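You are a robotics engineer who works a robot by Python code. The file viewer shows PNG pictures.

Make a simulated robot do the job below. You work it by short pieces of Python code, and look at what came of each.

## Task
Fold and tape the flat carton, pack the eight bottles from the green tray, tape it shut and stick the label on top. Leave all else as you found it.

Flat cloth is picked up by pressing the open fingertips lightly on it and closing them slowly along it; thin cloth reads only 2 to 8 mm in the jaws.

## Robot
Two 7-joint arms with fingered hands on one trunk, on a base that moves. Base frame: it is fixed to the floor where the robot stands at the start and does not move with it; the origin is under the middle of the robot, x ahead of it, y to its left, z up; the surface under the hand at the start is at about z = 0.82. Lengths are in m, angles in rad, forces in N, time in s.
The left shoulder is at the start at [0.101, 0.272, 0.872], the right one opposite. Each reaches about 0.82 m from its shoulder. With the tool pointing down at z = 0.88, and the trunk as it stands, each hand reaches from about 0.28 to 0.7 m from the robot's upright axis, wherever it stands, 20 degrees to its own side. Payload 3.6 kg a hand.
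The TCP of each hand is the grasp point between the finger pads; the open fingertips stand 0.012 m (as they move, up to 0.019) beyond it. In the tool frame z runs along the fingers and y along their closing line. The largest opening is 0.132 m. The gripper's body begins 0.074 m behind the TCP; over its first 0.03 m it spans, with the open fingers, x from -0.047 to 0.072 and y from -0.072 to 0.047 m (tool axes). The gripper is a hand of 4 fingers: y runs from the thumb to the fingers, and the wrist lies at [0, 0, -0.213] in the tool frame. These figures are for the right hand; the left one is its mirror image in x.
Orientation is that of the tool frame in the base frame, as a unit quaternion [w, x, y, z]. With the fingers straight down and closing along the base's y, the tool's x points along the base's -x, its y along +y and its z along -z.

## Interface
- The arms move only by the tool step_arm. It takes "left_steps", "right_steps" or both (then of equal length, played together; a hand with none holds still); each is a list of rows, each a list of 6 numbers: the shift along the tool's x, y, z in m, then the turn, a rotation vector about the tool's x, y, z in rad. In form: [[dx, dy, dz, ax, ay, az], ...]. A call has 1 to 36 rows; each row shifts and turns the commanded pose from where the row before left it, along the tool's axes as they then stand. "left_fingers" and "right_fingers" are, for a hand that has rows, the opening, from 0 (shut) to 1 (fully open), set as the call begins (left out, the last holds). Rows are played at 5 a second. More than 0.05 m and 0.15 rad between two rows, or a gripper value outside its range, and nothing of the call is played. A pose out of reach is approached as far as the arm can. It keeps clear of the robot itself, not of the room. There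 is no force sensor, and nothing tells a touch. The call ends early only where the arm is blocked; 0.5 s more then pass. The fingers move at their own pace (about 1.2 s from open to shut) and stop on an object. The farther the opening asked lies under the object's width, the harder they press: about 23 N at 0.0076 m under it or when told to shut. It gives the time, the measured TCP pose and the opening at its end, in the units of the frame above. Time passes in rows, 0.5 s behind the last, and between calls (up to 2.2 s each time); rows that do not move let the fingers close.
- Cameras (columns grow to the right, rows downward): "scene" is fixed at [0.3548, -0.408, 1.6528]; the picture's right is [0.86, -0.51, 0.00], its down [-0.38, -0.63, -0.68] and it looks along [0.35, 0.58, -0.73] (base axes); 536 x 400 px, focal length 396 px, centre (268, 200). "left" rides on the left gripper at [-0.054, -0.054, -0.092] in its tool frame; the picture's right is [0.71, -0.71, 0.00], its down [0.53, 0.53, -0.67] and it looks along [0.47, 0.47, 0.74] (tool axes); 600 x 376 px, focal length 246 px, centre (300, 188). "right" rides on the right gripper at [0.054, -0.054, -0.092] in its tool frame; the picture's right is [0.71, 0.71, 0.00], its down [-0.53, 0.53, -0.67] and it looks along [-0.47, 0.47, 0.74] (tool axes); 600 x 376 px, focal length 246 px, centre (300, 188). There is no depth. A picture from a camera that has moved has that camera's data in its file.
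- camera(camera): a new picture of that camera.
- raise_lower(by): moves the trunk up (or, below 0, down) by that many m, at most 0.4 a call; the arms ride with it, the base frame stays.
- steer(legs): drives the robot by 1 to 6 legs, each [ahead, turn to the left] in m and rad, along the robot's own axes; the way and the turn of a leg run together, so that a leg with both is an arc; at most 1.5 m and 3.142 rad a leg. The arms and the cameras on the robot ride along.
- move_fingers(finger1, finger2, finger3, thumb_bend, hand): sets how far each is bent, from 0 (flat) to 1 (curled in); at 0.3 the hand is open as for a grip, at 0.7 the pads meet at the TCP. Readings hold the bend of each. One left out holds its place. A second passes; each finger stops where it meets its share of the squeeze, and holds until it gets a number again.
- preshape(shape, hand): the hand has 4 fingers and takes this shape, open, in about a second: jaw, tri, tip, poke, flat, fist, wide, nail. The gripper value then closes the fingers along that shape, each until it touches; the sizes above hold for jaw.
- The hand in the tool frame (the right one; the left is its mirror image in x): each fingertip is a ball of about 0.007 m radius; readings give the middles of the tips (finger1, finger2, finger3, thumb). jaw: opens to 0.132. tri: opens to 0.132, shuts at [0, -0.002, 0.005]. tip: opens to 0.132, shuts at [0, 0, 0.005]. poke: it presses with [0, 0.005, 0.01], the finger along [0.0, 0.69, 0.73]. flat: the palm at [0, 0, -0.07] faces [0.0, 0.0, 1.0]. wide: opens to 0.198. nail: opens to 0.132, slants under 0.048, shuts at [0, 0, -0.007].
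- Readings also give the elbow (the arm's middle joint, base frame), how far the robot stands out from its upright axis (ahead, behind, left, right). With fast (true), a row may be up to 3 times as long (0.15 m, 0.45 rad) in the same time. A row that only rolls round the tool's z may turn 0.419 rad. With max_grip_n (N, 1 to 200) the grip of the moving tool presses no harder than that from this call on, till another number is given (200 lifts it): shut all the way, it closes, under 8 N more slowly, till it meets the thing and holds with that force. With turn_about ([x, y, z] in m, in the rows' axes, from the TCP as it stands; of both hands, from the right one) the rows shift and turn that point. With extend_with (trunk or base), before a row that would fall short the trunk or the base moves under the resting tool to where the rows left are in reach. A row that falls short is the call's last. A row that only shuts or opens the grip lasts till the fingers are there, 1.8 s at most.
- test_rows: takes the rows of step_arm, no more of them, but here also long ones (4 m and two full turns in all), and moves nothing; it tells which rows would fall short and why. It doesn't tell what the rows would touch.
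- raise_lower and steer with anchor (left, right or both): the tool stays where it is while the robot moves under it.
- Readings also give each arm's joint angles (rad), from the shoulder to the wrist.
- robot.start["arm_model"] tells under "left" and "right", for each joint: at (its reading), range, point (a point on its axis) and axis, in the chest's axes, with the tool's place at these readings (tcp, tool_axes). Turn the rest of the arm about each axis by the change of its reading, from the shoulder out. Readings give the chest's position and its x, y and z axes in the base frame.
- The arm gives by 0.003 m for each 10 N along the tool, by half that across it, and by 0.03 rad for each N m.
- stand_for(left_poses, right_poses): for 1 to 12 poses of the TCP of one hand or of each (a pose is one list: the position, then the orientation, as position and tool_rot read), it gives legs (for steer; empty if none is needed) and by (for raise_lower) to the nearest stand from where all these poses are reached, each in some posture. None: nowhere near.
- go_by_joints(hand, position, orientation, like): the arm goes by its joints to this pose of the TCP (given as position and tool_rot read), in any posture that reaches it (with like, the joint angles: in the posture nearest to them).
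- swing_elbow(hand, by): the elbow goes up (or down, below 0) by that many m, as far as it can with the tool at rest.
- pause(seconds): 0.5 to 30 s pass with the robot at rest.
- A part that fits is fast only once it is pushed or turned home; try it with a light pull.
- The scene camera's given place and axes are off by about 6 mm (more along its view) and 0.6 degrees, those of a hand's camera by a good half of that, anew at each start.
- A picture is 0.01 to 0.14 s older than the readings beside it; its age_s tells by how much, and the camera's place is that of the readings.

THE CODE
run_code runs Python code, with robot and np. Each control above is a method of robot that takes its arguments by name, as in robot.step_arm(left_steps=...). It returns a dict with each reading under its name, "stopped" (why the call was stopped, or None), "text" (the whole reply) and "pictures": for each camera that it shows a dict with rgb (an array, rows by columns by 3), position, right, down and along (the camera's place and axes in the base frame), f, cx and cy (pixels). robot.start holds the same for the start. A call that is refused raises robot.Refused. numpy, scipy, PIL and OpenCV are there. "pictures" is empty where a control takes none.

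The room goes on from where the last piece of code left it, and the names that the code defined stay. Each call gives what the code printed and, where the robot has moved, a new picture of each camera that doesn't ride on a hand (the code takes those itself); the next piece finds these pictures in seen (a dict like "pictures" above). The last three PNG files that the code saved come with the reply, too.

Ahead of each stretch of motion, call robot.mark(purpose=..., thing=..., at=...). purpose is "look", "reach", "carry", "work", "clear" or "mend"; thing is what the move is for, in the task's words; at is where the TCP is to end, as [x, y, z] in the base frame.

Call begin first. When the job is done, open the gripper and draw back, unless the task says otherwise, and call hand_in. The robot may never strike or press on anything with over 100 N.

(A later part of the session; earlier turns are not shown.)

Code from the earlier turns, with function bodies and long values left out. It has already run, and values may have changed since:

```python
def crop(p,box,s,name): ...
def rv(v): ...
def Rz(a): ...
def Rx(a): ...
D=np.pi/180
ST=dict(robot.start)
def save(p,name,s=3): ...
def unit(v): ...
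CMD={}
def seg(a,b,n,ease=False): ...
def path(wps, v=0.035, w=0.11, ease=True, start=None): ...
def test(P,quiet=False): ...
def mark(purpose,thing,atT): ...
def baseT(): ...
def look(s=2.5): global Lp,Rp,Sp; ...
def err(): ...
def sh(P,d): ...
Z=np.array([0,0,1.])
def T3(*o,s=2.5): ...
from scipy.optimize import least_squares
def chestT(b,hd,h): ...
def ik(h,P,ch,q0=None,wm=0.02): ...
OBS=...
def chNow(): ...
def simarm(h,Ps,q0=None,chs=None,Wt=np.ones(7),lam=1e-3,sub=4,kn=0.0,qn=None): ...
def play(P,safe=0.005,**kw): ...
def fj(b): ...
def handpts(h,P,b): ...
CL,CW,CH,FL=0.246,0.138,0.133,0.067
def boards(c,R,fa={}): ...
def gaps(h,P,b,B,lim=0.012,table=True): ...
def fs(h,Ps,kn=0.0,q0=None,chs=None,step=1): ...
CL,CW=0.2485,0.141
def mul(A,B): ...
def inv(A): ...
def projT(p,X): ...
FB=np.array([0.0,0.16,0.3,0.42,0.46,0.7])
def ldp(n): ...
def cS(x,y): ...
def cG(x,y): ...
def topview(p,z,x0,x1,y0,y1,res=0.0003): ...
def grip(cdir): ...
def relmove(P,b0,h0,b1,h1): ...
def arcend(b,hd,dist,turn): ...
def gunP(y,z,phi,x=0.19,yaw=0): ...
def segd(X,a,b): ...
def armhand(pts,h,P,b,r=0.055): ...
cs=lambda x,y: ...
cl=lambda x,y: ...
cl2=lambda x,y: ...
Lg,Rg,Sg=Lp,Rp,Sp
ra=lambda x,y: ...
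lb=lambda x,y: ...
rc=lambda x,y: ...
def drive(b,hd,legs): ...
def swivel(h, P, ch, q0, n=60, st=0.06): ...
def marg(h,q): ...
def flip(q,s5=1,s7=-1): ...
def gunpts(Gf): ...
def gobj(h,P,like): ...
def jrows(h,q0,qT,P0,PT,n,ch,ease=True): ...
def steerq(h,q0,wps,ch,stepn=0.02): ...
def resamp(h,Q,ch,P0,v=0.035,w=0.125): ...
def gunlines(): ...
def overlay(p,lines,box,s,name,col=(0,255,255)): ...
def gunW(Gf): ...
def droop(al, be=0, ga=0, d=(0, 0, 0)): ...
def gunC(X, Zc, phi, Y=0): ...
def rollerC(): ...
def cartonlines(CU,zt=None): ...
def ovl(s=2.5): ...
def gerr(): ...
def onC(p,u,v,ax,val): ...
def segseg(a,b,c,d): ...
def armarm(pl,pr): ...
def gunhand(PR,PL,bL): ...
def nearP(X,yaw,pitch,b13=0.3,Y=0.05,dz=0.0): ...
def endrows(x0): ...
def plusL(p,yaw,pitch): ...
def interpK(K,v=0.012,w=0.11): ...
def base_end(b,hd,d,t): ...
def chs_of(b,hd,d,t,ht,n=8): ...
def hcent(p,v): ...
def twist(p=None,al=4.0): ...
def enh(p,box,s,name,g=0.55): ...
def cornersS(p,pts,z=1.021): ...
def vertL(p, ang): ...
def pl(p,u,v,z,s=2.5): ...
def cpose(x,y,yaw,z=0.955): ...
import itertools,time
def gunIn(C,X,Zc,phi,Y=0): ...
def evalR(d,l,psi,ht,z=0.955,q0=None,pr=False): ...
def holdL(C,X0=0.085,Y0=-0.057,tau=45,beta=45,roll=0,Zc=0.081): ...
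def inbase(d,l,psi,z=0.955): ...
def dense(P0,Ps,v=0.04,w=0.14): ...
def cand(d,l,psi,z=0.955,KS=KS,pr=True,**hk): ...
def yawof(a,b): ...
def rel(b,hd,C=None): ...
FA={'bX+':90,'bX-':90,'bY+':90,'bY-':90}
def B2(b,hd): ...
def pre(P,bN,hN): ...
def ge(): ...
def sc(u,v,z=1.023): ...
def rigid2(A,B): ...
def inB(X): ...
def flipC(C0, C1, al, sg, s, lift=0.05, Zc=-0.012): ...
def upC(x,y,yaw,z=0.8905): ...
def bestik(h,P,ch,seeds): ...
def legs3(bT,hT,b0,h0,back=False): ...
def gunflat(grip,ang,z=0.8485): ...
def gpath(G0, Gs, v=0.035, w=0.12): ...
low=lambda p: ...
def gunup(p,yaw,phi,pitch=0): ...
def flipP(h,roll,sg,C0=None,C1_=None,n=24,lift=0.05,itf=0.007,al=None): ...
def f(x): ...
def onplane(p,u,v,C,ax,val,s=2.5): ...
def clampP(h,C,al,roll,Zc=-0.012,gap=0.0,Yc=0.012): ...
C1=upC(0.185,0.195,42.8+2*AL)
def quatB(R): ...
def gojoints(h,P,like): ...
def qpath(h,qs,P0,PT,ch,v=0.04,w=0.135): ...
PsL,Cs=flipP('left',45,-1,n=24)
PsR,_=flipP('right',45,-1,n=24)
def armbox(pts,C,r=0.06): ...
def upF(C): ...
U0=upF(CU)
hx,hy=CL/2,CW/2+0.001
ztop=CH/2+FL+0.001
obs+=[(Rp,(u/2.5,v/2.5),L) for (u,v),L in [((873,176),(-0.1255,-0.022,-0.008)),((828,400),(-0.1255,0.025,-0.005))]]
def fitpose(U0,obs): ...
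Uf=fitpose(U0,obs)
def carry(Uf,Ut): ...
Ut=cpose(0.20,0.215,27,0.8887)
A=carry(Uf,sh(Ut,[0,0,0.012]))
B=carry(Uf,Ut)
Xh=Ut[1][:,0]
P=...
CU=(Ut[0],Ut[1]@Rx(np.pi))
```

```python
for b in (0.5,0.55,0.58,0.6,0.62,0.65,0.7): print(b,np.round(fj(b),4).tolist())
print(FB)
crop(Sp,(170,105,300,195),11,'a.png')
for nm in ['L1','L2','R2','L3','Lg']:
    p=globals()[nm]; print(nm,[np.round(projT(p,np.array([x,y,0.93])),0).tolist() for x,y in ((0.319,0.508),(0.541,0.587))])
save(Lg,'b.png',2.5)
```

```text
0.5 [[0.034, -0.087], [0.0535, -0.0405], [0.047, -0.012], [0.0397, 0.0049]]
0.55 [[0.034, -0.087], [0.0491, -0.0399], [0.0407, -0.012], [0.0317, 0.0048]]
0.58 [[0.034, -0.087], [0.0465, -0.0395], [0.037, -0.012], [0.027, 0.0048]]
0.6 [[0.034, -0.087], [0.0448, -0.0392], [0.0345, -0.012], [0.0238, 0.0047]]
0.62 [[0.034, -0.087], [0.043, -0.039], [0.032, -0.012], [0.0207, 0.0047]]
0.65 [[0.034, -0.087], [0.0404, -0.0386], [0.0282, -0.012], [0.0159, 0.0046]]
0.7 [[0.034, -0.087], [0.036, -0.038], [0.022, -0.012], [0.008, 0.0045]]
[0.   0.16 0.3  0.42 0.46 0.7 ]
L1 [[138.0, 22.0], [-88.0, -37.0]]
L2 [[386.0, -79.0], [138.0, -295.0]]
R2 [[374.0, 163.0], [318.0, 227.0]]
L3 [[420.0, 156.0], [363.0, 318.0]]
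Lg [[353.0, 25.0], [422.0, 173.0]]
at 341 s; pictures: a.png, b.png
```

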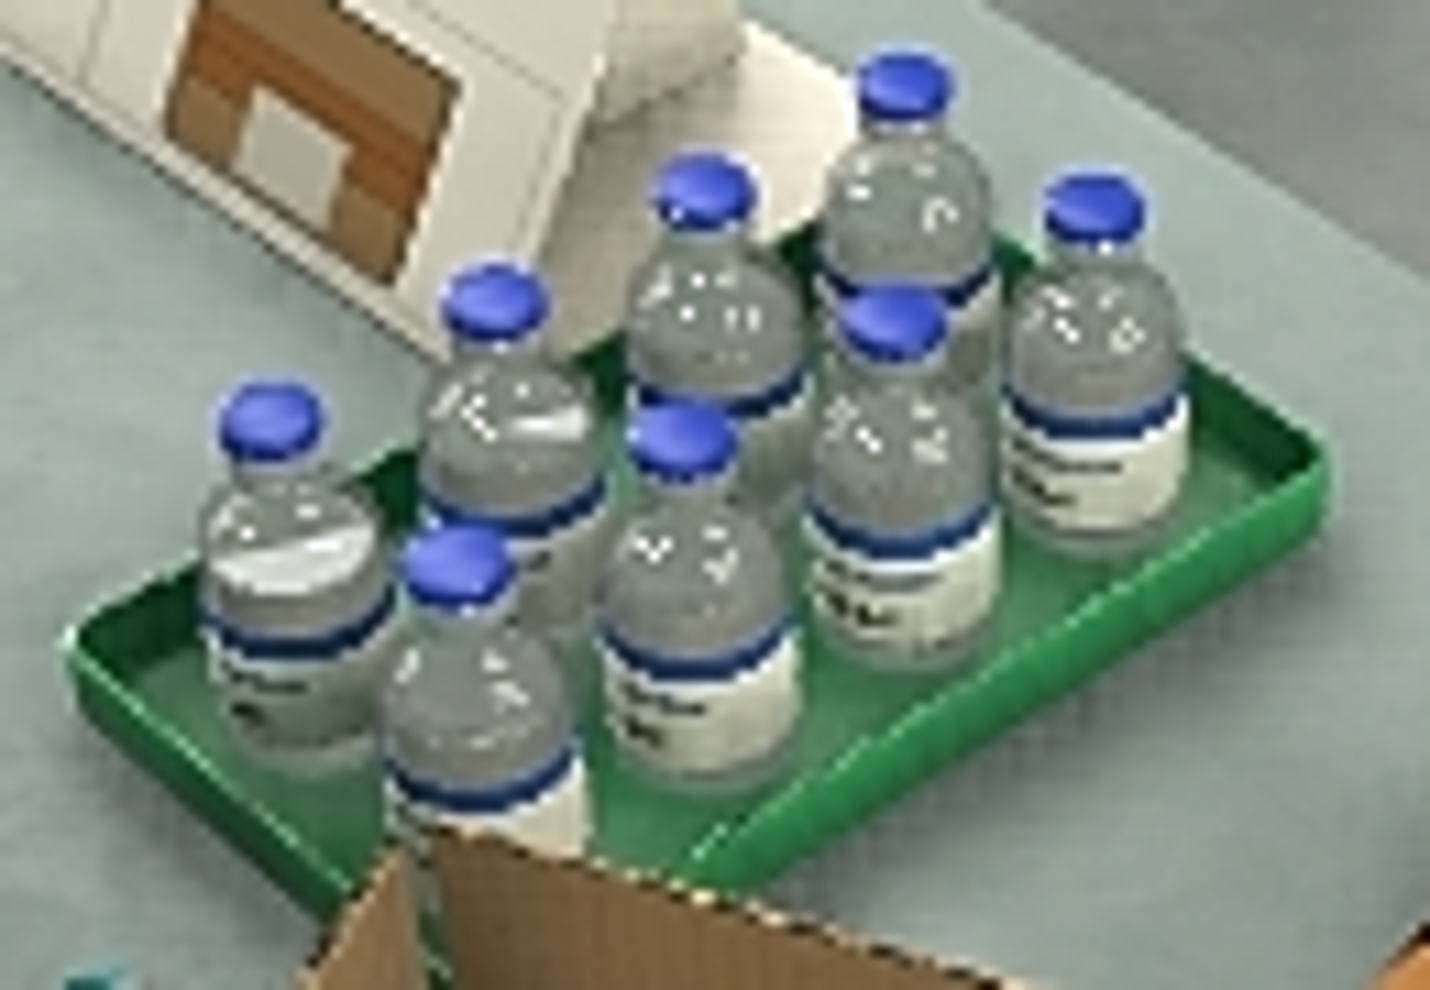

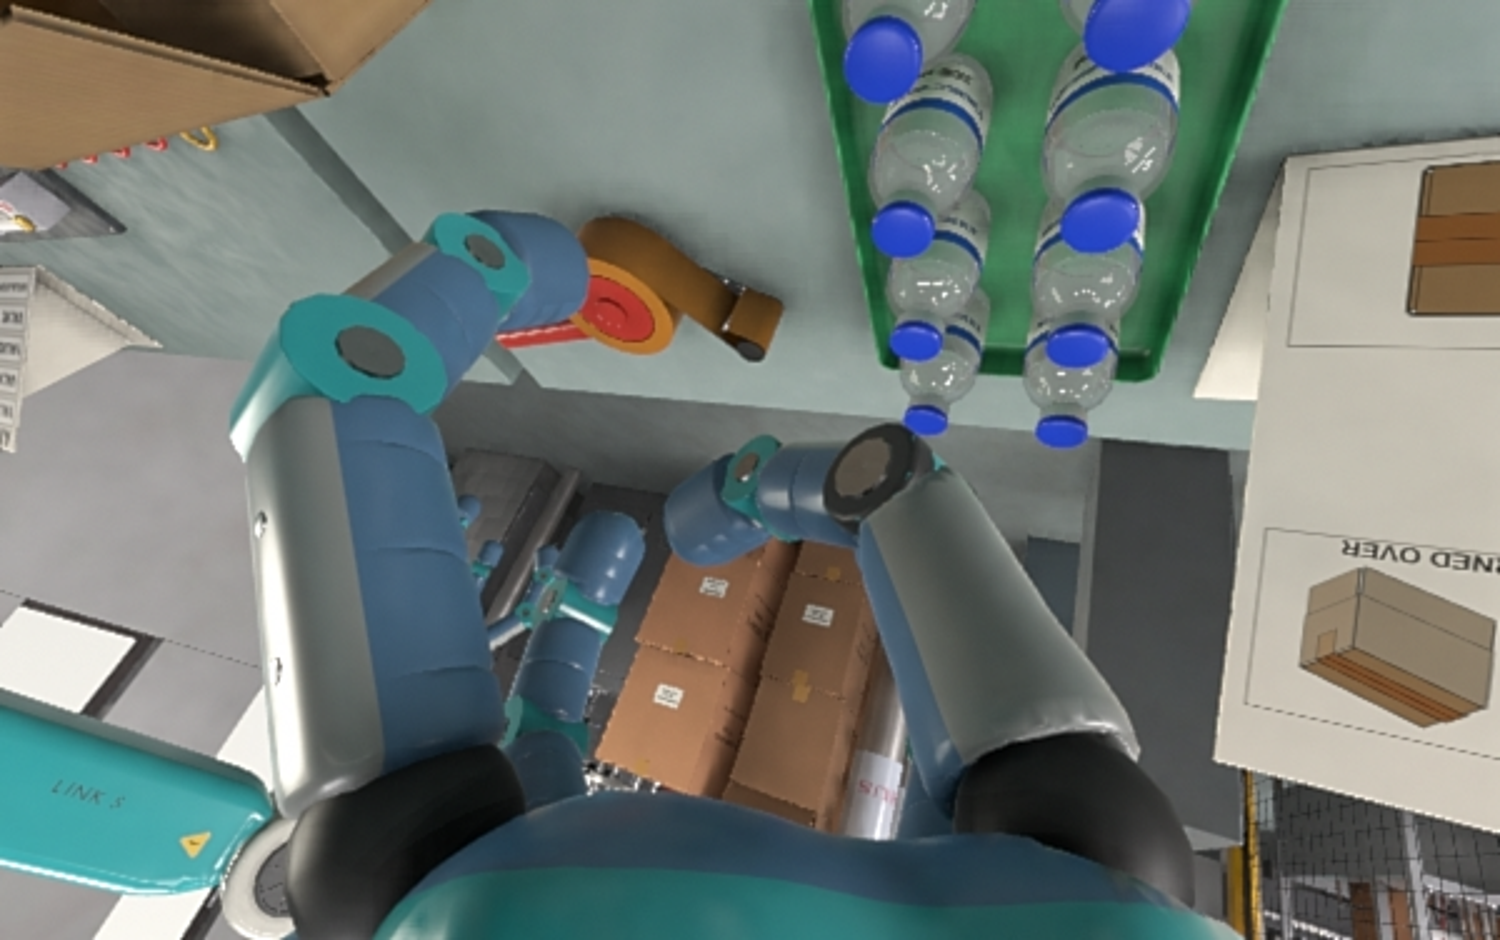

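```python
capsS=[(457,562),(683,436),(893,322),(1095,207),(271,420),(495,300),(704,190),(904,85)]
capsL=[(883,60),(903,231),(916,342),(926,421),(1137,20),(1100,222),(1077,346),(1062,432)]
CAP=[]
for (u,v),(a,b) in zip(capsS,capsL):
    X,e=T3((Sp,(170+u/11)*2.5,(105+v/11)*2.5),(Lg,a,b)); CAP.append(X); print(X,e)
CAP=np.array(CAP)
print('card',T3((Sp,545,343),(Lg,1287,157)),T3((Sp,613,127),(Lg,1215,760)))
U=Ut
obs=[(Sp,(140+u/5,140+v/5),L) for (u,v),L in [((257,684),(hx,hy,-0.068)),((745,850),(-hx,hy,-0.068))]]
print([np.round((sc(u,v,z)-U[0])@U[1],4).tolist() for (u,v),z in (((207,423),1.0225),((349,203),1.0225),((845,339),1.0225),((748,596),1.0225),((201,414),1.0155),((333,208),1.0155),((851,366),1.0155),((763,591),1.0155),((257,684),0.821),((745,850),0.821))])
```

```text
[0.3178 0.5084 0.9316] [[-0.1, 0.1], [-0.1, 0.6]]
[0.3919 0.509  0.9315] [[-0.0, 0.0], [-0.0, 0.1]]
[0.4649 0.5095 0.9309] [[0.1, -0.1], [-0.0, -0.3]]
[0.5394 0.5105 0.9307] [[-0.0, 0.1], [0.0, 0.1]]
[0.3181 0.5888 0.9296] [[-0.0, 0.0], [-0.0, 0.1]]
[0.392  0.5892 0.9304] [[-0.0, 0.0], [-0.0, 0.0]]
[0.4649 0.5895 0.9306] [[-0.0, 0.0], [0.0, 0.1]]
[0.5392 0.5903 0.9304] [[-0.0, 0.0], [0.0, 0.0]]
card (array([0.449 , 0.6723, 0.8262]), [[-1.7, 2.0], [-2.5, 7.8]]) (array([0.5911, 0.6759, 1.0846]), [[0.0, 0.0], [0.0, 0.1]])
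[[0.1167, 0.0699, 0.1338], [0.1193, -0.0674, 0.1338], [-0.1154, -0.0665, 0.1338], [-0.1176, 0.0733, 0.1338], [0.1252, 0.0617, 0.1268], [0.1286, -0.0682, 0.1268], [-0.1209, -0.0587, 0.1268], [-0.1211, 0.0644, 0.1268], [0.1245, 0.07, -0.0677], [-0.1248, 0.0706, -0.0677]]
at 341 s; pictures: none, as the robot has not moved
```

```python
OBS['card']=([0.44,0.67,0.82],[0.7,0.95,1.09])
BX=[0.318,0.392,0.465,0.5393]; BY=[0.5093,0.5895]
def handR(U,lx,ly,cam):
    up=unit(U[1]@np.array([np.tan(lx*D),np.tan(ly*D),1])); z=-up; c=cam*U[1][:,0]; c=unit(c-z*(c@z)); e=np.cross(z,c)
    x=(-c+e)/np.sqrt(2); y=np.cross(z,x); return np.stack([x,y,z],1)
R_=handR(U,0,0,1); print(R_@np.array([-1,-1,0])/np.sqrt(2),U[1][:,0],np.linalg.det(R_))
PX,PY=0.0568,0.030
JOBS=[(3,0,-1.5,-1),(1,0,-1.5,1),(2,0,-0.5,-1),(0,0,-0.5,1),(2,1,0.5,-1),(0,1,0.5,1),(3,1,1.5,-1),(1,1,1.5,1)]
def jobpose(j,U,zr=0.925,lam=9):
    ix,iy,sx,sy=j; lx=-np.sign(sx)*lam if abs(sx)>1 else 0; R=handR(U,lx,-sy*lam,-np.sign(sx))
    pick=np.array([BX[ix],BY[iy],zr])-0.0047*R[:,2]; s=U[0]+U[1]@np.array([sx*PX,sy*PY,0]); s[2]=zr+(0.003 if abs(sx)>1 else 0.0)
    return (pick,R),(s-0.0047*R[:,2],R)
def boardsU(U): return {k:v for k,v in boards(U[0],U[1]@Rx(np.pi),FA).items() if k[0]!='b'}
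for j in JOBS:
    a,b_=jobpose(j,U); print(j,gaps('left',b_,0.61,boardsU(U),0.012,False),gaps('left',b_,0.57,boardsU(U),0.012,False))
b0,h0=baseT(); h0/=D
for legs,ht in (([(-0.025,-66)],0.305),([(-0.025,-66)],0.40),([(-0.03,-50),(0.07,0)],0.305),([(-0.03,-50),(0.07,0)],0.38)):
    b,hd=b0,h0
    for l_ in legs: b,hd=base_end(b,hd,*l_)
    ch=chestT(b,hd,ht); print(legs,ht,np.round(b,3),round(hd,1))
    for j in JOBS:
        a,b_=jobpose(j,U); o=[ik('left',p,ch,np.array([1.8,1.0,-1.6,1.2,-1.3,1.4,q7]),wm=0.04) for p in (a,sh(a,[0,0,0.12]),sh(b_,[0,0,0.215]),b_) for q7 in [1.0 if j[2]>0 else -1.0]]
        print('  ',j,' '.join('[q2 %.1f q4 %.2f q6 %.2f q7 %.1f%s]'%(*x[0][[1,3,5,6]],' E%.3f'%x[1] if x[1]>0.001 else '') for x in o))
```

```text
[-0.454  0.891  0.   ] [-0.454  0.891  0.   ] 0.9999999999999999
(3, 0, -1.5, -1) {'wY+': (7, 'th.m'), 'tY+': (4, 'th.p'), 'wX-': (7, 'f2.m'), 'tX-': (3, 'f3.p')} {'wY+': (4, 'th.m'), 'tY+': (1, 'th.p'), 'wX-': (4, 'f2.m'), 'tX-': (1, 'f3.p')}
(1, 0, -1.5, 1) {'wX-': (7, 'f3.m'), 'wY-': (7, 'f1.m'), 'tX-': (3, 'f2.p'), 'tY-': (4, 'f1.p')} {'wX-': (4, 'f3.m'), 'wY-': (4, 'f1.m'), 'tX-': (1, 'f2.p'), 'tY-': (1, 'f1.p')}
(2, 0, -0.5, -1) {'wY+': (8, 'f3.m'), 'tY+': (5, 'th.p')} {'wY+': (5, 'th.m'), 'tY+': (2, 'th.p')}
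(0, 0, -0.5, 1) {'wY-': (8, 'f2.m'), 'tY-': (5, 'f1.p')} {'wY-': (5, 'f1.m'), 'tY-': (2, 'f2.p')}
(2, 1, 0.5, -1) {'wY+': (8, 'f2.m'), 'tY+': (5, 'f1.p')} {'wY+': (5, 'f1.m'), 'tY+': (2, 'f2.p')}
(0, 1, 0.5, 1) {'wY-': (8, 'f3.m'), 'tY-': (5, 'f3.p')} {'wY-': (5, 'th.m'), 'tY-': (2, 'th.p')}
(3, 1, 1.5, -1) {'wX+': (7, 'f3.m'), 'wY+': (7, 'f1.m'), 'tX+': (3, 'f2.p'), 'tY+': (4, 'f1.p')} {'wX+': (4, 'f3.m'), 'wY+': (4, 'f1.m'), 'tX+': (1, 'f2.p'), 'tY+': (1, 'f1.p')}
(1, 1, 1.5, 1) {'wX+': (7, 'f2.m'), 'tX+': (3, 'f2.p'), 'wY-': (7, 'th.m'), 'tY-': (4, 'th.p')} {'wX+': (4, 'f2.m'), 'tX+': (1, 'f2.p'), 'wY-': (4, 'th.m'), 'tY-': (1, 'th.p')}
[(-0.025, -66)] 0.305 [-0.261  0.327] -44.7
   (3, 0, -1.5, -1) [q2 1.7 q4 1.62 q6 0.26 q7 -3.0 E0.048] [q2 1.8 q4 1.82 q6 0.80 q7 -3.0 E0.077] [q2 1.0 q4 1.80 q6 1.89 q7 -3.0 E0.024] [q2 1.0 q4 1.87 q6 0.98 q7 -3.0 E0.004]
   (1, 0, -1.5, 1) [q2 2.6 q4 1.58 q6 -0.80 q7 -2.2 E0.003] [q2 2.6 q4 1.43 q6 -1.17 q7 -2.2 E0.018] [q2 0.8 q4 1.71 q6 2.00 q7 -3.0 E0.013] [q2 1.1 q4 1.91 q6 1.06 q7 -3.0 E0.008]
   (2, 0, -0.5, -1) [q2 1.7 q4 1.96 q6 0.86 q7 -3.0 E0.056] [q2 1.7 q4 2.06 q6 1.28 q7 -3.0 E0.080] [q2 1.1 q4 1.85 q6 2.00 q7 -3.0 E0.018] [q2 1.1 q4 1.98 q6 1.26 q7 -3.0 E0.005]
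   (0, 0, -0.5, 1) [q2 2.6 q4 1.87 q6 -0.67 q7 -2.3 E0.017] [q2 2.0 q4 2.43 q6 1.59 q7 -3.0 E0.084] [q2 1.0 q4 1.77 q6 2.00 q7 -3.0 E0.005] [q2 1.1 q4 1.99 q6 1.40 q7 -3.0 E0.009]
   (2, 1, 0.5, -1) [q2 1.9 q4 1.52 q6 1.09 q7 -1.3] [q2 2.0 q4 1.46 q6 1.40 q7 -1.3] [q2 1.3 q4 1.99 q6 1.60 q7 -0.1] [q2 1.2 q4 2.16 q6 1.34 q7 0.2]
   (0, 1, 0.5, 1) [q2 2.2 q4 1.90 q6 1.04 q7 -1.4] [q2 2.3 q4 1.85 q6 1.45 q7 -1.3] [q2 1.3 q4 1.98 q6 1.48 q7 -0.1] [q2 1.2 q4 2.16 q6 1.20 q7 0.1]
   (3, 1, 1.5, -1) [q2 1.6 q4 0.95 q6 1.33 q7 -1.5] [q2 1.6 q4 0.89 q6 1.57 q7 -1.5] [q2 1.4 q4 2.07 q6 1.71 q7 -0.1] [q2 1.3 q4 2.25 q6 1.40 q7 0.2]
   (1, 1, 1.5, 1) [q2 1.9 q4 1.50 q6 1.37 q7 -1.4] [q2 2.1 q4 1.40 q6 1.55 q7 -1.5] [q2 1.4 q4 2.06 q6 1.58 q7 -0.1] [q2 1.3 q4 2.24 q6 1.26 q7 0.1]
[(-0.025, -66)] 0.4 [-0.261  0.327] -44.7
   (3, 0, -1.5, -1) [q2 1.5 q4 1.44 q6 0.05 q7 -3.0 E0.027] [q2 1.7 q4 1.66 q6 0.34 q7 -3.0 E0.054] [q2 1.1 q4 1.90 q6 1.47 q7 -3.0 E0.015] [q2 0.9 q4 1.73 q6 0.87 q7 -3.0]
   (1, 0, -1.5, 1) [q2 1.7 q4 1.86 q6 0.08 q7 -3.0 E0.045] [q2 2.6 q4 1.56 q6 -0.86 q7 -2.2 E0.006] [q2 1.0 q4 1.85 q6 1.66 q7 -3.0 E0.013] [q2 0.9 q4 1.79 q6 0.67 q7 -3.0 E0.005]
   (2, 0, -0.5, -1) [q2 1.5 q4 1.77 q6 0.50 q7 -3.0 E0.034] [q2 1.7 q4 1.99 q6 0.94 q7 -3.0 E0.061] [q2 1.0 q4 1.94 q6 1.90 q7 -3.0 E0.013] [q2 0.9 q4 1.84 q6 0.94 q7 -3.0 E0.001]
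   (0, 0, -0.5, 1) [q2 1.7 q4 2.17 q6 0.60 q7 -3.0 E0.049] [q2 2.6 q4 1.84 q6 -0.75 q7 -2.3 E0.022] [q2 0.8 q4 1.89 q6 2.00 q7 -3.0 E0.007] [q2 1.0 q4 1.91 q6 0.87 q7 -3.0 E0.008]
   (2, 1, 0.5, -1) [q2 1.7 q4 1.43 q6 0.91 q7 -1.2] [q2 1.9 q4 1.51 q6 1.16 q7 -1.3] [q2 1.3 q4 2.11 q6 1.46 q7 0.0] [q2 1.1 q4 2.06 q6 1.27 q7 0.2]
   (0, 1, 0.5, 1) [q2 2.0 q4 1.81 q6 0.81 q7 -1.3] [q2 2.2 q4 1.89 q6 1.13 q7 -1.3] [q2 1.3 q4 2.11 q6 1.32 q7 -0.0] [q2 1.1 q4 2.06 q6 1.12 q7 0.1]
   (3, 1, 1.5, -1) [q2 1.4 q4 0.81 q6 1.19 q7 -1.5] [q2 1.6 q4 0.94 q6 1.38 q7 -1.5] [q2 1.4 q4 2.20 q6 1.54 q7 0.0] [q2 1.1 q4 2.15 q6 1.34 q7 0.2]
   (1, 1, 1.5, 1) [q2 1.7 q4 1.42 q6 1.19 q7 -1.4] [q2 1.9 q4 1.50 q6 1.45 q7 -1.4] [q2 1.4 q4 2.19 q6 1.40 q7 -0.0] [q2 1.2 q4 2.14 q6 1.19 q7 0.1]
[(-0.03, -50), (0.07, 0)] 0.305 [-0.212  0.282] -28.7
   (3, 0, -1.5, -1) [q2 1.4 q4 1.65 q6 0.28 q7 -3.0 E0.038] [q2 1.5 q4 1.83 q6 0.60 q7 -3.0 E0.060] [q2 0.8 q4 1.77 q6 1.84 q7 -3.0 E0.025] [q2 0.7 q4 1.84 q6 0.98 q7 -3.0 E0.006]
   (1, 0, -1.5, 1) [q2 1.6 q4 2.14 q6 0.57 q7 -3.0 E0.062] [q2 1.6 q4 2.27 q6 0.99 q7 -3.0 E0.082] [q2 0.6 q4 1.68 q6 1.98 q7 -3.0 E0.016] [q2 0.8 q4 1.87 q6 1.05 q7 -3.0 E0.009]
   (2, 0, -0.5, -1) [q2 1.4 q4 1.96 q6 0.73 q7 -3.0 E0.046] [q2 1.4 q4 2.08 q6 1.01 q7 -3.0 E0.067] [q2 0.8 q4 1.81 q6 2.00 q7 -3.0 E0.020] [q2 0.8 q4 1.94 q6 1.26 q7 -3.0 E0.007]
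   (0, 0, -0.5, 1) [q2 1.5 q4 2.35 q6 0.88 q7 -3.0 E0.061] [q2 1.4 q4 2.27 q6 2.00 q7 -3.0 E0.091] [q2 0.7 q4 1.74 q6 2.00 q7 -3.0 E0.008] [q2 0.8 q4 1.96 q6 1.38 q7 -3.0 E0.011]
   (2, 1, 0.5, -1) [q2 1.6 q4 1.50 q6 1.22 q7 -1.2] [q2 1.7 q4 1.46 q6 1.47 q7 -1.3] [q2 1.1 q4 1.95 q6 1.52 q7 -0.2] [q2 0.9 q4 2.12 q6 1.30 q7 0.1]
   (0, 1, 0.5, 1) [q2 1.9 q4 1.88 q6 1.23 q7 -1.2] [q2 2.1 q4 1.79 q6 1.47 q7 -1.3] [q2 1.1 q4 1.94 q6 1.42 q7 -0.2] [q2 0.9 q4 2.11 q6 1.19 q7 0.1]
   (3, 1, 1.5, -1) [q2 1.3 q4 0.91 q6 1.37 q7 -1.5] [q2 1.3 q4 0.85 q6 1.56 q7 -1.5] [q2 1.1 q4 2.03 q6 1.61 q7 -0.2] [q2 1.0 q4 2.21 q6 1.36 q7 0.1]
   (1, 1, 1.5, 1) [q2 1.6 q4 1.49 q6 1.45 q7 -1.3] [q2 1.7 q4 1.45 q6 1.70 q7 -1.3] [q2 1.1 q4 2.02 q6 1.51 q7 -0.2] [q2 1.0 q4 2.20 q6 1.25 q7 0.0]
[(-0.03, -50), (0.07, 0)] 0.38 [-0.212  0.282] -28.7
   (3, 0, -1.5, -1) [q2 1.2 q4 1.50 q6 0.13 q7 -3.0 E0.027] [q2 1.4 q4 1.72 q6 0.38 q7 -3.0 E0.046] [q2 0.8 q4 1.85 q6 1.53 q7 -3.0 E0.018] [q2 0.5 q4 1.73 q6 0.78 q7 -3.0 E0.002]
   (1, 0, -1.5, 1) [q2 1.5 q4 1.95 q6 0.25 q7 -3.0 E0.043] [q2 1.6 q4 2.20 q6 0.74 q7 -3.0 E0.070] [q2 0.7 q4 1.80 q6 1.71 q7 -3.0 E0.015] [q2 0.6 q4 1.79 q6 0.74 q7 -3.0 E0.007]
   (2, 0, -0.5, -1) [q2 1.3 q4 1.81 q6 0.53 q7 -3.0 E0.033] [q2 1.4 q4 2.01 q6 0.83 q7 -3.0 E0.054] [q2 0.7 q4 1.89 q6 1.96 q7 -3.0 E0.016] [q2 0.6 q4 1.84 q6 0.98 q7 -3.0 E0.003]
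   (0, 0, -0.5, 1) [q2 1.4 q4 2.21 q6 0.64 q7 -3.0 E0.046] [q2 1.5 q4 2.40 q6 1.00 q7 -3.0 E0.068] [q2 0.6 q4 1.84 q6 2.00 q7 -3.0 E0.009] [q2 0.7 q4 1.90 q6 0.96 q7 -3.0 E0.009]
   (2, 1, 0.5, -1) [q2 1.5 q4 1.43 q6 1.08 q7 -1.2] [q2 1.6 q4 1.49 q6 1.31 q7 -1.2] [q2 1.0 q4 2.05 q6 1.41 q7 -0.1] [q2 0.8 q4 2.05 q6 1.28 q7 0.2]
   (0, 1, 0.5, 1) [q2 1.8 q4 1.82 q6 1.09 q7 -1.2] [q2 1.9 q4 1.87 q6 1.35 q7 -1.2] [q2 1.0 q4 2.04 q6 1.30 q7 -0.1] [q2 0.9 q4 2.04 q6 1.15 q7 0.1]
   (3, 1, 1.5, -1) [q2 1.2 q4 0.80 q6 1.26 q7 -1.5] [q2 1.3 q4 0.89 q6 1.44 q7 -1.5] [q2 1.1 q4 2.14 q6 1.48 q7 -0.1] [q2 0.9 q4 2.13 q6 1.33 q7 0.2]
   (1, 1, 1.5, 1) [q2 1.5 q4 1.42 q6 1.32 q7 -1.3] [q2 1.6 q4 1.48 q6 1.54 q7 -1.3] [q2 1.1 q4 2.13 q6 1.38 q7 -0.1] [q2 0.9 q4 2.13 q6 1.22 q7 0.0]
at 341 s; pictures: none, as the robot has not moved
```

```python
def jobpose(j,U,zr=0.925,lam=10):
    ix,iy,sx,sy=j; lx=lam if sx<0 else (-lam if sx>1 else 0); R=handR(U,lx,-sy*lam,-1)
    pick=np.array([BX[ix],BY[iy],zr])-0.0047*R[:,2]; s=U[0]+U[1]@np.array([sx*PX,sy*PY,0]); s[2]=zr+(0.003 if abs(sx)>1 else 0.0)
    return (pick,R),(s-0.0047*R[:,2],R)
for j in JOBS:
    a,b_=jobpose(j,U); print(j,gaps('left',b_,0.58,boardsU(U),0.012,False),np.round((handpts('left',b_,0.6)[0][-3]-U[0])@U[1],3))
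ch=chNow(); q0=np.array(ST['left_joint angles'])
R1=jobpose(JOBS[0],U)[0][1]; Hov=(np.array([0.23,0.45,1.09]),R1)
L1_=sh(CMD['left'],0.008*Xh+[0,0,0.05]); q1=simarm('left',seg(CMD['left'],L1_,2))[-1][0]
qH,e,m,_=ik('left',Hov,ch,np.array([1.9,0.7,-1.8,1.0,-1.2,1.4,-0.3]),wm=0.02); print(qH,e,m)
PL=seg(CMD['left'],L1_,2)+qpath('left',[q1,qH],L1_,Hov,ch,v=0.035,w=0.13); oL=fs('left',PL,step=2); print([gaps('left',p,0.46,boardsU(U),0.03) for p in PL])
LEGB=[(-0.035,0),(0,-62)]; b,hd=b0,h0; chs=[]
for l_ in LEGB:
    for s in np.linspace(0,1,8)[1:]: bb,hh_=base_end(b,hd,l_[0]*s,l_[1]*s); chs.append(chestT(bb,hh_,0.305))
    b,hd=bb,hh_
print(b,hd); o=fs('left',[Hov]*len(chs),q0=oL[-1][0],chs=chs,step=3)
```

```text
(3, 0, -1.5, -1) {'wY+': (5, 'f2.m'), 'tY+': (3, 'f2.p'), 'wX-': (5, 'th.m'), 'tX-': (2, 'f1.p')} [-0.144 -0.011  0.148]
(1, 0, -1.5, 1) {'wX-': (5, 'f1.m'), 'wY-': (5, 'f3.m'), 'tX-': (2, 'th.p'), 'tY-': (3, 'f3.p')} [-0.144  0.011  0.148]
(2, 0, -0.5, -1) {'wY+': (5, 'f2.m'), 'tY+': (3, 'f2.p')} [-0.087 -0.011  0.145]
(0, 0, -0.5, 1) {'wY-': (5, 'f3.m'), 'tY-': (3, 'f3.p')} [-0.087  0.011  0.145]
(2, 1, 0.5, -1) {'wY+': (6, 'f2.m'), 'tY+': (4, 'f2.p')} [-0.048 -0.013  0.134]
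(0, 1, 0.5, 1) {'wY-': (6, 'f3.m'), 'tY-': (4, 'th.p')} [-0.048  0.013  0.134]
(3, 1, 1.5, -1) {'wX+': (5, 'f3.m'), 'wY+': (5, 'f1.m'), 'tX+': (2, 'f2.p'), 'tY+': (3, 'f1.p')} [-0.007 -0.015  0.122]
(1, 1, 1.5, 1) {'wX+': (5, 'f2.m'), 'tX+': (2, 'f2.p'), 'wY-': (5, 'th.m'), 'tY-': (3, 'th.p')} [-0.007  0.015  0.122]
[ 1.9903  0.5066 -1.5389  1.3232 -1.2198  1.2773 -1.0811] 7.210227574149556e-07 0.7298055043991762
0 [0.146 0.369 0.937] q [ 1.47  0.58 -2.05  1.87 -1.36 -0.83 -1.25] elb [-0.05  0.73  1.14] wr [0.05 0.5  0.94] {'stand': 0.026, 'table': 0.063} 
2 [0.16  0.364 0.957] q [ 1.59  0.6  -2.05  1.89 -1.3  -0.7  -1.23] elb [-0.05  0.73  1.18] wr [0.07 0.49 0.97] {'stand': 0.056} 
4 [0.19  0.358 0.952] q [ 1.75  0.54 -2.07  1.79 -1.29 -0.47 -1.12] elb [-0.03  0.7   1.22] wr [0.11 0.49 1.  ] {} 
6 [0.218 0.365 0.958] q [ 1.87  0.51 -2.06  1.69 -1.52 -0.18 -0.8 ] elb [-0.03  0.68  1.26] wr [0.15 0.48 1.04] {} 
8 [0.239 0.384 0.978] q [ 2.24  0.28 -2.43  1.57 -1.91 -0.35 -0.03] elb [-0.04  0.57  1.34] wr [0.17 0.47 1.09] {} 
10 [0.248 0.409 1.013] q [ 2.46  0.11 -2.57  1.47 -2.24 -0.54  0.56] elb [-0.06  0.5   1.37] wr [0.18 0.44 1.15] {} 0.045
12 [0.24  0.437 1.062] q [ 2.55  0.12 -2.57  1.36 -2.77 -0.73  1.11] elb [-0.08  0.49  1.39] wr [0.19 0.44 1.21] {} 0.041
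13 [0.23 0.45 1.09] q [ 2.59  0.13 -2.57  1.31 -2.86 -0.88  1.26] elb [-0.09  0.49  1.4 ] wr [0.19 0.43 1.24] {} 0.050
[{'wX+': (18, 'f3.tip'), 'tX+': (17, 'th.tip')}, {'wX+': (22, 'f3.tip'), 'tX+': (21, 'th.tip')}, {'wX+': (13, 'f3.tip'), 'wY+': (20, 'f2.tip'), 'tX+': (5, 'th.tip'), 'tY+': (17, 'f1.tip')}, {'wX+': (6, 'f3.tip'), 'wY+': (13, 'f2.tip'), 'tX+': (-8, 'th.tip'), 'tY+': (-1, 'f1.tip')}, {'wX+': (3, 'f3.tip'), 'wY+': (18, 'f2.tip'), 'tX+': (-8, 'th.d'), 'tY+': (4, 'f1.tip')}, {'wX+': (3, 'f3.tip'), 'wY+': (20, 'f3.tip'), 'tX+': (-9, 'th.m'), 'tY+': (17, 'f1.tip')}, {'wX+': (6, 'f3.tip'), 'wY+': (10, 'f3.tip'), 'tX+': (-10, 'th.m'), 'tY+': (14, 'th.tip')}, {'wX+': (13, 'f3.tip'), 'wY+': (13, 'f3.tip'), 'tX+': (-9, 'th.m'), 'tY+': (0, 'th.tip')}, {'wX+': (25, 'f3.tip'), 'wY+': (25, 'th.tip'), 'tX+': (-9, 'th.m'), 'tY+': (-8, 'th.d')}, {'tX+': (0, 'th.m'), 'tY+': (-4, 'th.m')}, {'tX+': (15, 'th.m'), 'tY+': (11, 'th.m')}, {'tY+': (27, 'th.tip')}, {}, {}]
[-0.2727  0.3077] -40.65492677997767
0 [0.23 0.45 1.09] q [ 2.6   0.14 -2.57  1.3  -2.86 -0.88  1.26] elb [-0.09  0.49  1.4 ] wr [0.19 0.43 1.24] {} 0.054
3 [0.23 0.45 1.09] q [ 2.56  0.13 -2.57  1.22 -2.86 -0.92  1.26] elb [-0.1   0.48  1.39] wr [0.19 0.42 1.24] {} 0.061
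6 [0.23 0.45 1.09] q [ 2.51  0.12 -2.57  1.14 -2.86 -0.96  1.26] elb [-0.1   0.48  1.38] wr [0.18 0.42 1.25] {} 0.068
9 [0.23 0.45 1.09] q [ 2.82  0.54 -2.57  1.88 -2.86 -0.7   1.36] elb [-0.09  0.51  1.47] wr [0.11 0.34 1.27] {} 0.204
12 [0.23 0.45 1.09] q [ 2.97  1.94 -2.57  1.76 -2.86 -1.6   1.58] elb [0.07 0.76 1.27] wr [0.24 0.54 1.37] {} 0.292
13 [0.23 0.45 1.09] q [ 1.39  2.57 -1.13  1.95 -2.86 -1.65  1.39] elb [-0.03  0.77  1.29] wr [0.19 0.61 1.37] {} 0.267
at 341 s; pictures: none, as the robot has not moved
```

```python
C0=CMD['left']; Hov=(np.array([0.22,0.46,1.09]),R1); res=[]
for dz,yw,pit,yw2 in itertools.product((0.06,0.11),(0,-10,10,-20),(0,12),(0,-15,15)):
    ax=np.cross(Z,C0[1][:,2]); ax=unit(ax)
    W1=(C0[0]+0.015*Xh+[0,0,dz],Rz(yw*D)@rv(ax*pit*D)@C0[1]); W2=(np.array([0.17,0.43,1.05]),Rz((yw+yw2)*D)@rv(ax*45*D)@C0[1])
    PL=dense(C0,[W1,W2,Hov],v=0.035,w=0.13); o=simarm('left',PL); Q=np.array([x[0] for x in o])
    g=min([v[0] for p in PL for v in gaps('left',p,0.46,boardsU(U),0.05).values()])
    res.append((round(max(x[2] for x in o),3),round(abs(np.diff(Q,axis=0)).max(),2),len(PL),g,(dz,yw,pit,yw2),np.round(Q[-1],2),PL))
for r_ in sorted(res,key=lambda r:r[0]*50+r[1]+0.02*r[2]-0.01*min(r[3],12))[:8]: print(r_[:-1])
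```

```text
(np.float64(0.0), np.float64(0.21), 12, 18, (0.06, 0, 12, 0), array([ 2.27,  0.5 , -1.98,  1.39, -0.8 ,  1.  , -1.25]))
(np.float64(0.0), np.float64(0.2), 13, 18, (0.06, 0, 12, 15), array([ 2.42,  0.4 , -2.25,  1.38, -0.46,  0.88, -1.45]))
(np.float64(0.0), np.float64(0.19), 14, 16, (0.11, 0, 12, 0), array([ 2.26,  0.5 , -1.98,  1.39, -0.81,  1.  , -1.25]))
(np.float64(0.0), np.float64(0.18), 15, 21, (0.06, 0, 0, 15), array([ 2.43,  0.39, -2.26,  1.38, -0.44,  0.88, -1.47]))
(np.float64(0.0), np.float64(0.18), 15, 18, (0.06, 10, 0, 0), array([ 2.46,  0.36, -2.33,  1.38, -0.34,  0.86, -1.53]))
(np.float64(0.0), np.float64(0.18), 15, 16, (0.11, 0, 12, 15), array([ 2.41,  0.41, -2.23,  1.38, -0.48,  0.89, -1.44]))
(np.float64(0.0), np.float64(0.2), 14, 21, (0.06, 0, 0, 0), array([ 2.23,  0.51, -1.93,  1.39, -0.86,  1.03, -1.22]))
(np.float64(0.0), np.float64(0.19), 15, 14, (0.11, 10, 12, 0), array([ 2.46,  0.36, -2.32,  1.38, -0.34,  0.86, -1.53]))
at 341 s; pictures: none, as the robot has not moved
```

```python
PL=[r_ for r_ in res if r_[4]==(0.06,0,0,0)][0][-1]
Rpark=sh(CMD['right'],-0.02*Xh+np.array([-0.03,0,0.14])); Rpark=(Rpark[0],rv(unit(np.cross(Z,Rpark[1][:,2]))*25*D)@Rz(-15*D)@Rpark[1])
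PR=seg(CMD['right'],Rpark,len(PL),True); print(min([v[0] for p in PR for v in gaps('right',p,0.46,boardsU(U),0.05).values()]))
mark('reach','bottle',Hov[0])
play({'left':PL,'right':PR},left_fingers=0.45); err()
o=fs('left',[Hov]*len(chs),chs=chs,step=3); look(); ovl()
```

```text
11
  left elbow z 1.141..1.367 end [-0.07  0.63  1.37] q [ 2.24  0.51 -1.94  1.39 -0.85  1.02 -1.22] min|q6| 0.05 margin 0.44 (j4) err 0.000 {'stand': 0.027}
  right elbow z 1.039..1.214 end [ 0.03 -0.24  1.21] q [ 0.33  1.78 -0.57  1.7  -0.19  1.32 -1.19] min|q6| 1.32 margin 0.14 (j6) err 0.000 {'table': 0.045}
left pos [0.219  0.4614 1.0903] err mm [-1.   1.4  0.3] rot err [ 0.002  0.005 -0.   ] w 0.0591 bend [0.52, 0.52, 0.52, 0.52] q [ 2.23  0.52 -1.91  1.39 -0.87  1.04 -1.21] elb z 1.3675
right pos [0.2278 0.0478 1.0463] err mm [ 1.1  0.6 -1.1] rot err [-0.001 -0.004  0.002] w 0.0795 bend [0.46, 0.46, 0.46, 0.46] q [ 0.39  1.8  -0.64  1.72 -0.18  1.31 -1.2 ] elb z 1.2189
0 [0.22 0.46 1.09] q [ 2.23  0.52 -1.91  1.38 -0.88  1.04 -1.21] elb [-0.07  0.63  1.36] wr [0.18 0.47 1.24] {} 
3 [0.22 0.46 1.09] q [ 2.21  0.5  -1.91  1.31 -0.87  1.07 -1.26] elb [-0.07  0.62  1.35] wr [0.18 0.47 1.24] {} 
6 [0.22 0.46 1.09] q [ 2.18  0.48 -1.9   1.22 -0.86  1.1  -1.3 ] elb [-0.08  0.61  1.34] wr [0.18 0.47 1.24] {} 
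9 [0.22 0.46 1.09] q [ 2.38  1.06 -2.21  1.84 -1.02  0.97 -0.92] elb [-0.02  0.68  1.39] wr [0.18 0.47 1.24] {} 
12 [0.22 0.46 1.09] q [ 2.87  1.87 -2.57  2.3  -1.39  1.43 -0.55] elb [0.08 0.75 1.29] wr [0.18 0.47 1.24] {} 
13 [0.22 0.46 1.09] q [ 2.97  2.32 -2.4   2.43 -1.49  1.92 -0.47] elb [0.13 0.73 1.16] wr [0.18 0.47 1.24] {}
at 344 s; pictures: scene, a.png, b.png, c.png
```

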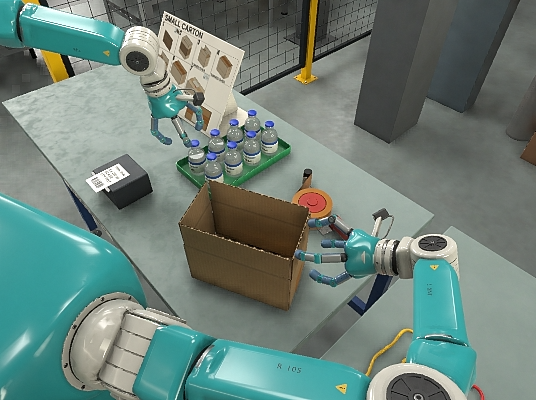

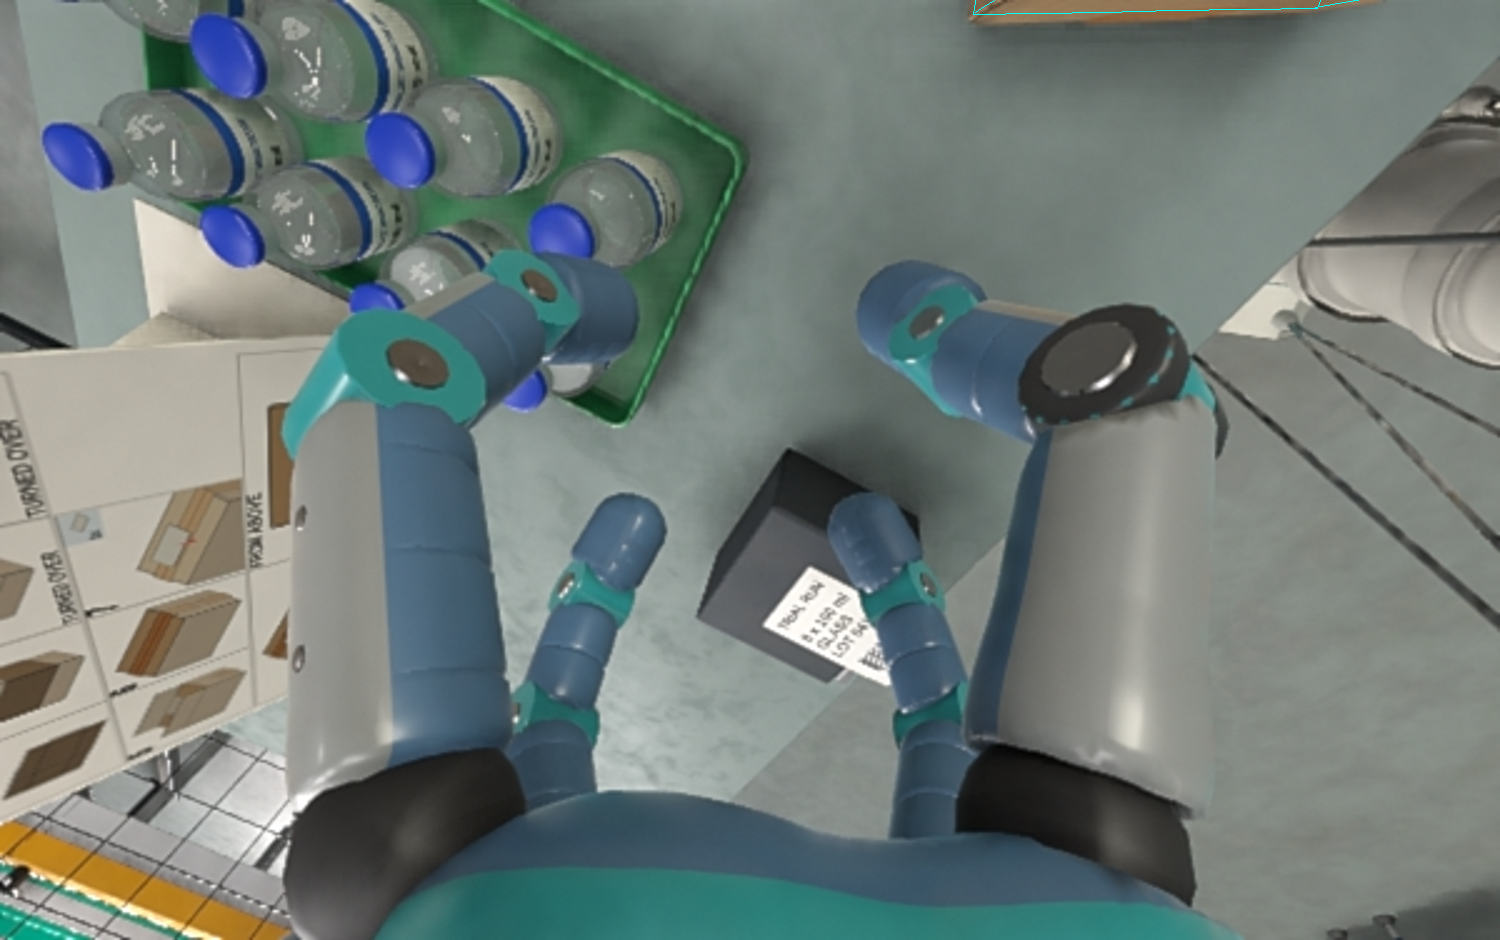

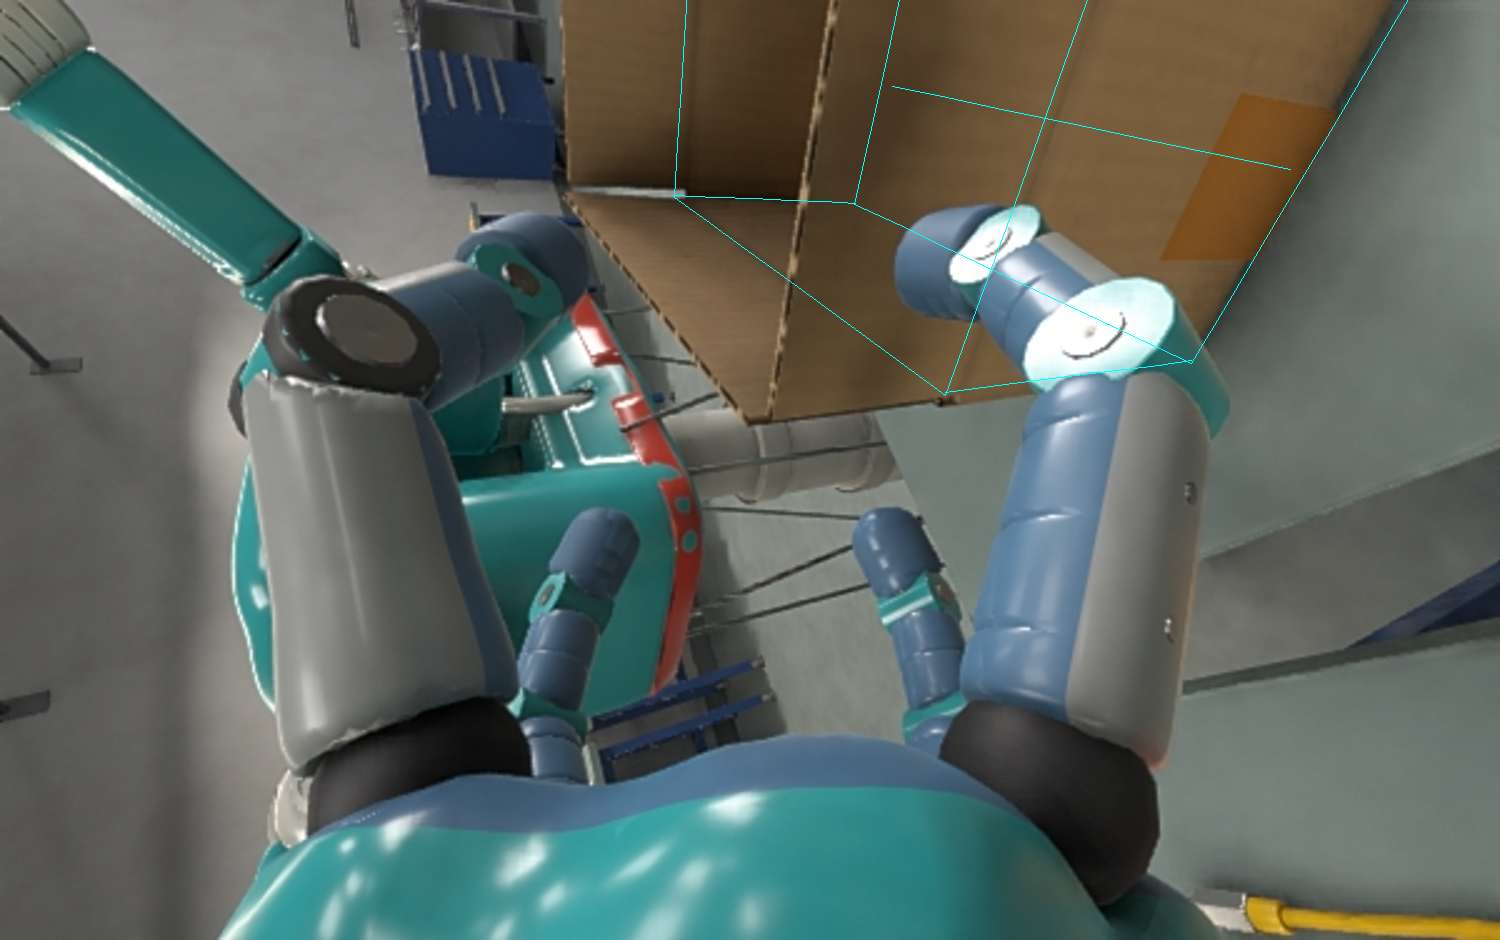

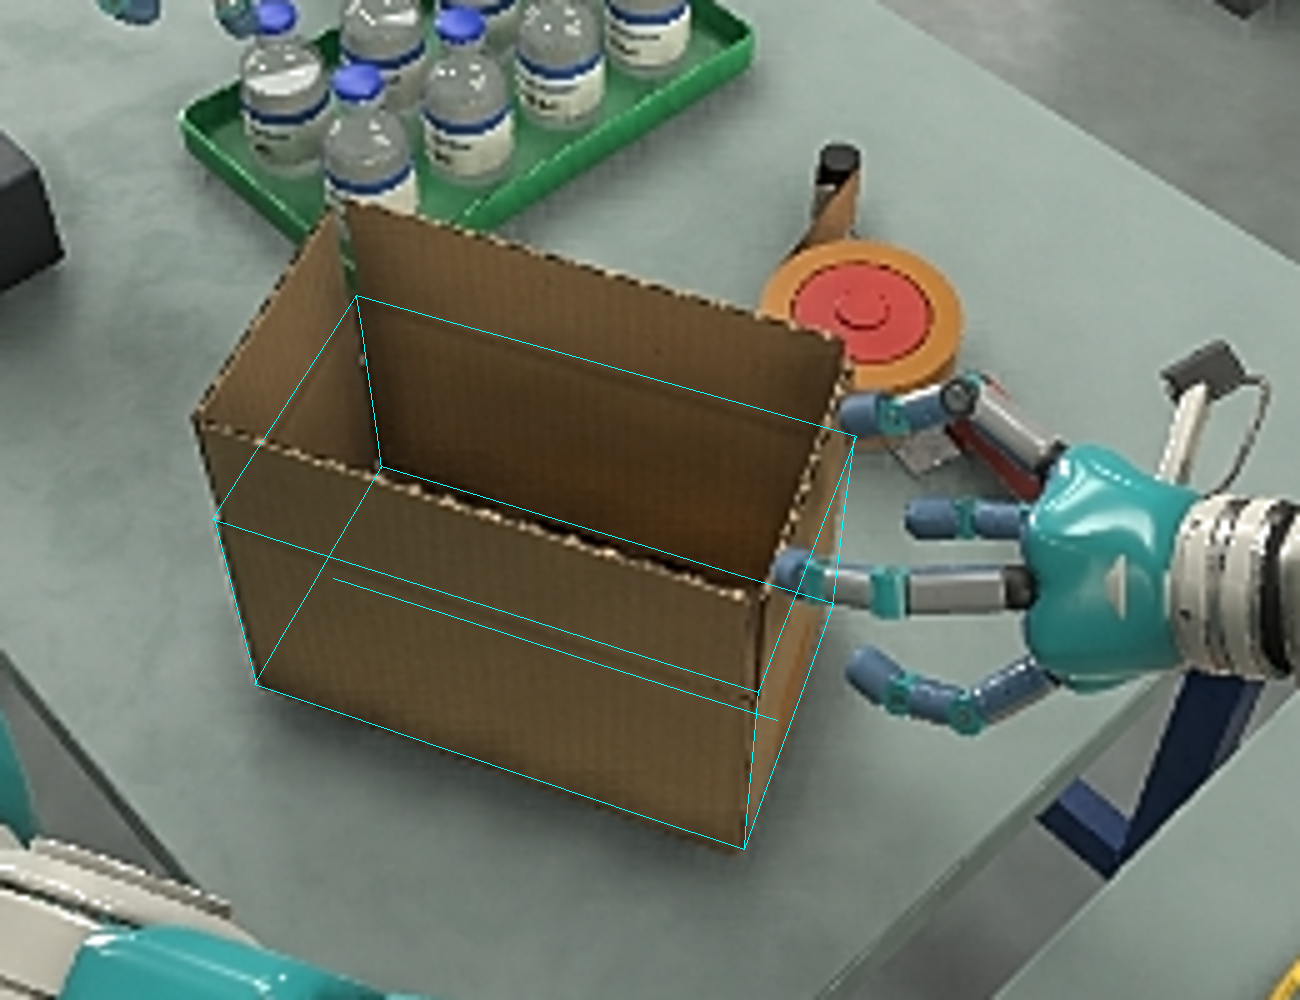

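```python
Hov=(np.array([0.305,0.465,1.005]),R1); PL=seg(CMD['left'],Hov,4,True); oL=simarm('left',PL)
LEGB=[(-0.035,0),(0,-58)]; b,hd=b0,h0; chs=[]
for l_ in LEGB:
    for s in np.linspace(0,1,8)[1:]: bb,hh_=base_end(b,hd,l_[0]*s,l_[1]*s); chs.append(chestT(bb,hh_,0.305))
    b,hd=bb,hh_
print(b,hd); o=fs('left',[Hov]*len(chs),q0=oL[-1][0],chs=chs,step=2)
print([gaps('left',p,0.52,boardsU(U),0.06) for p in PL])
for j in JOBS[::2]:
    a,b_=jobpose(j,U); print(j,[np.round(ik('left',p,chs[-1],o[-1][0],wm=0.04)[0],2).tolist() for p in (a,sh(b_,[0,0,0.215]))])
```

```text
[-0.2744  0.3055] -36.65492677997767
0 [0.305 0.465 1.005] q [ 1.98  0.25 -1.92  0.86 -0.89  1.08 -1.43] elb [-0.01  0.59  1.26] wr [0.27 0.48 1.16] {} 
2 [0.305 0.465 1.005] q [ 1.95  0.21 -1.91  0.77 -0.88  1.12 -1.48] elb [-0.01  0.58  1.25] wr [0.27 0.48 1.16] {} 
4 [0.305 0.465 1.005] q [ 1.93  0.17 -1.9   0.65 -0.88  1.16 -1.53] elb [-0.02  0.56  1.24] wr [0.27 0.48 1.16] {} 
6 [0.305 0.465 1.005] q [ 1.9   0.11 -1.89  0.5  -0.87  1.22 -1.6 ] elb [-0.03  0.54  1.22] wr [0.27 0.48 1.16] {} 
8 [0.305 0.465 1.005] q [ 2.    0.65 -2.05  1.25 -0.97  0.96 -1.23] elb [0.02 0.62 1.3 ] wr [0.27 0.48 1.16] {} 
10 [0.305 0.465 1.005] q [ 2.14  1.06 -2.28  1.68 -1.11  0.83 -0.97] elb [0.07 0.65 1.34] wr [0.27 0.48 1.16] {} 
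12 [0.305 0.465 1.005] q [ 2.4   1.52 -2.57  2.01 -1.38  0.91 -0.74] elb [0.1  0.69 1.34] wr [0.27 0.48 1.16] {} 
13 [0.305 0.465 1.005] q [ 2.52  1.93 -2.57  2.15 -1.59  1.21 -0.68] elb [0.12 0.73 1.26] wr [0.27 0.48 1.16] {} 
[{}, {}, {}, {}]
(3, 0, -1.5, -1) [[1.22, 1.38, -1.4, 0.94, -1.34, 1.13, -1.46], [2.12, 0.96, -1.71, 1.54, -1.22, 1.45, -0.33]]
(2, 0, -0.5, -1) [[1.15, 1.63, -1.38, 1.45, -1.44, 1.05, -1.17], [2.14, 1.13, -1.68, 1.8, -1.24, 1.45, -0.23]]
(2, 1, 0.5, -1) [[1.14, 1.66, -1.42, 1.33, -1.44, 1.18, -1.31], [2.22, 1.18, -1.77, 1.87, -1.1, 1.56, -0.24]]
(3, 1, 1.5, -1) [[1.3, 1.2, -1.55, 0.5, -1.43, 1.39, -1.65], [2.31, 1.22, -1.86, 1.94, -0.99, 1.67, -0.23]]
at 344 s; pictures: none, as the robot has not moved
```

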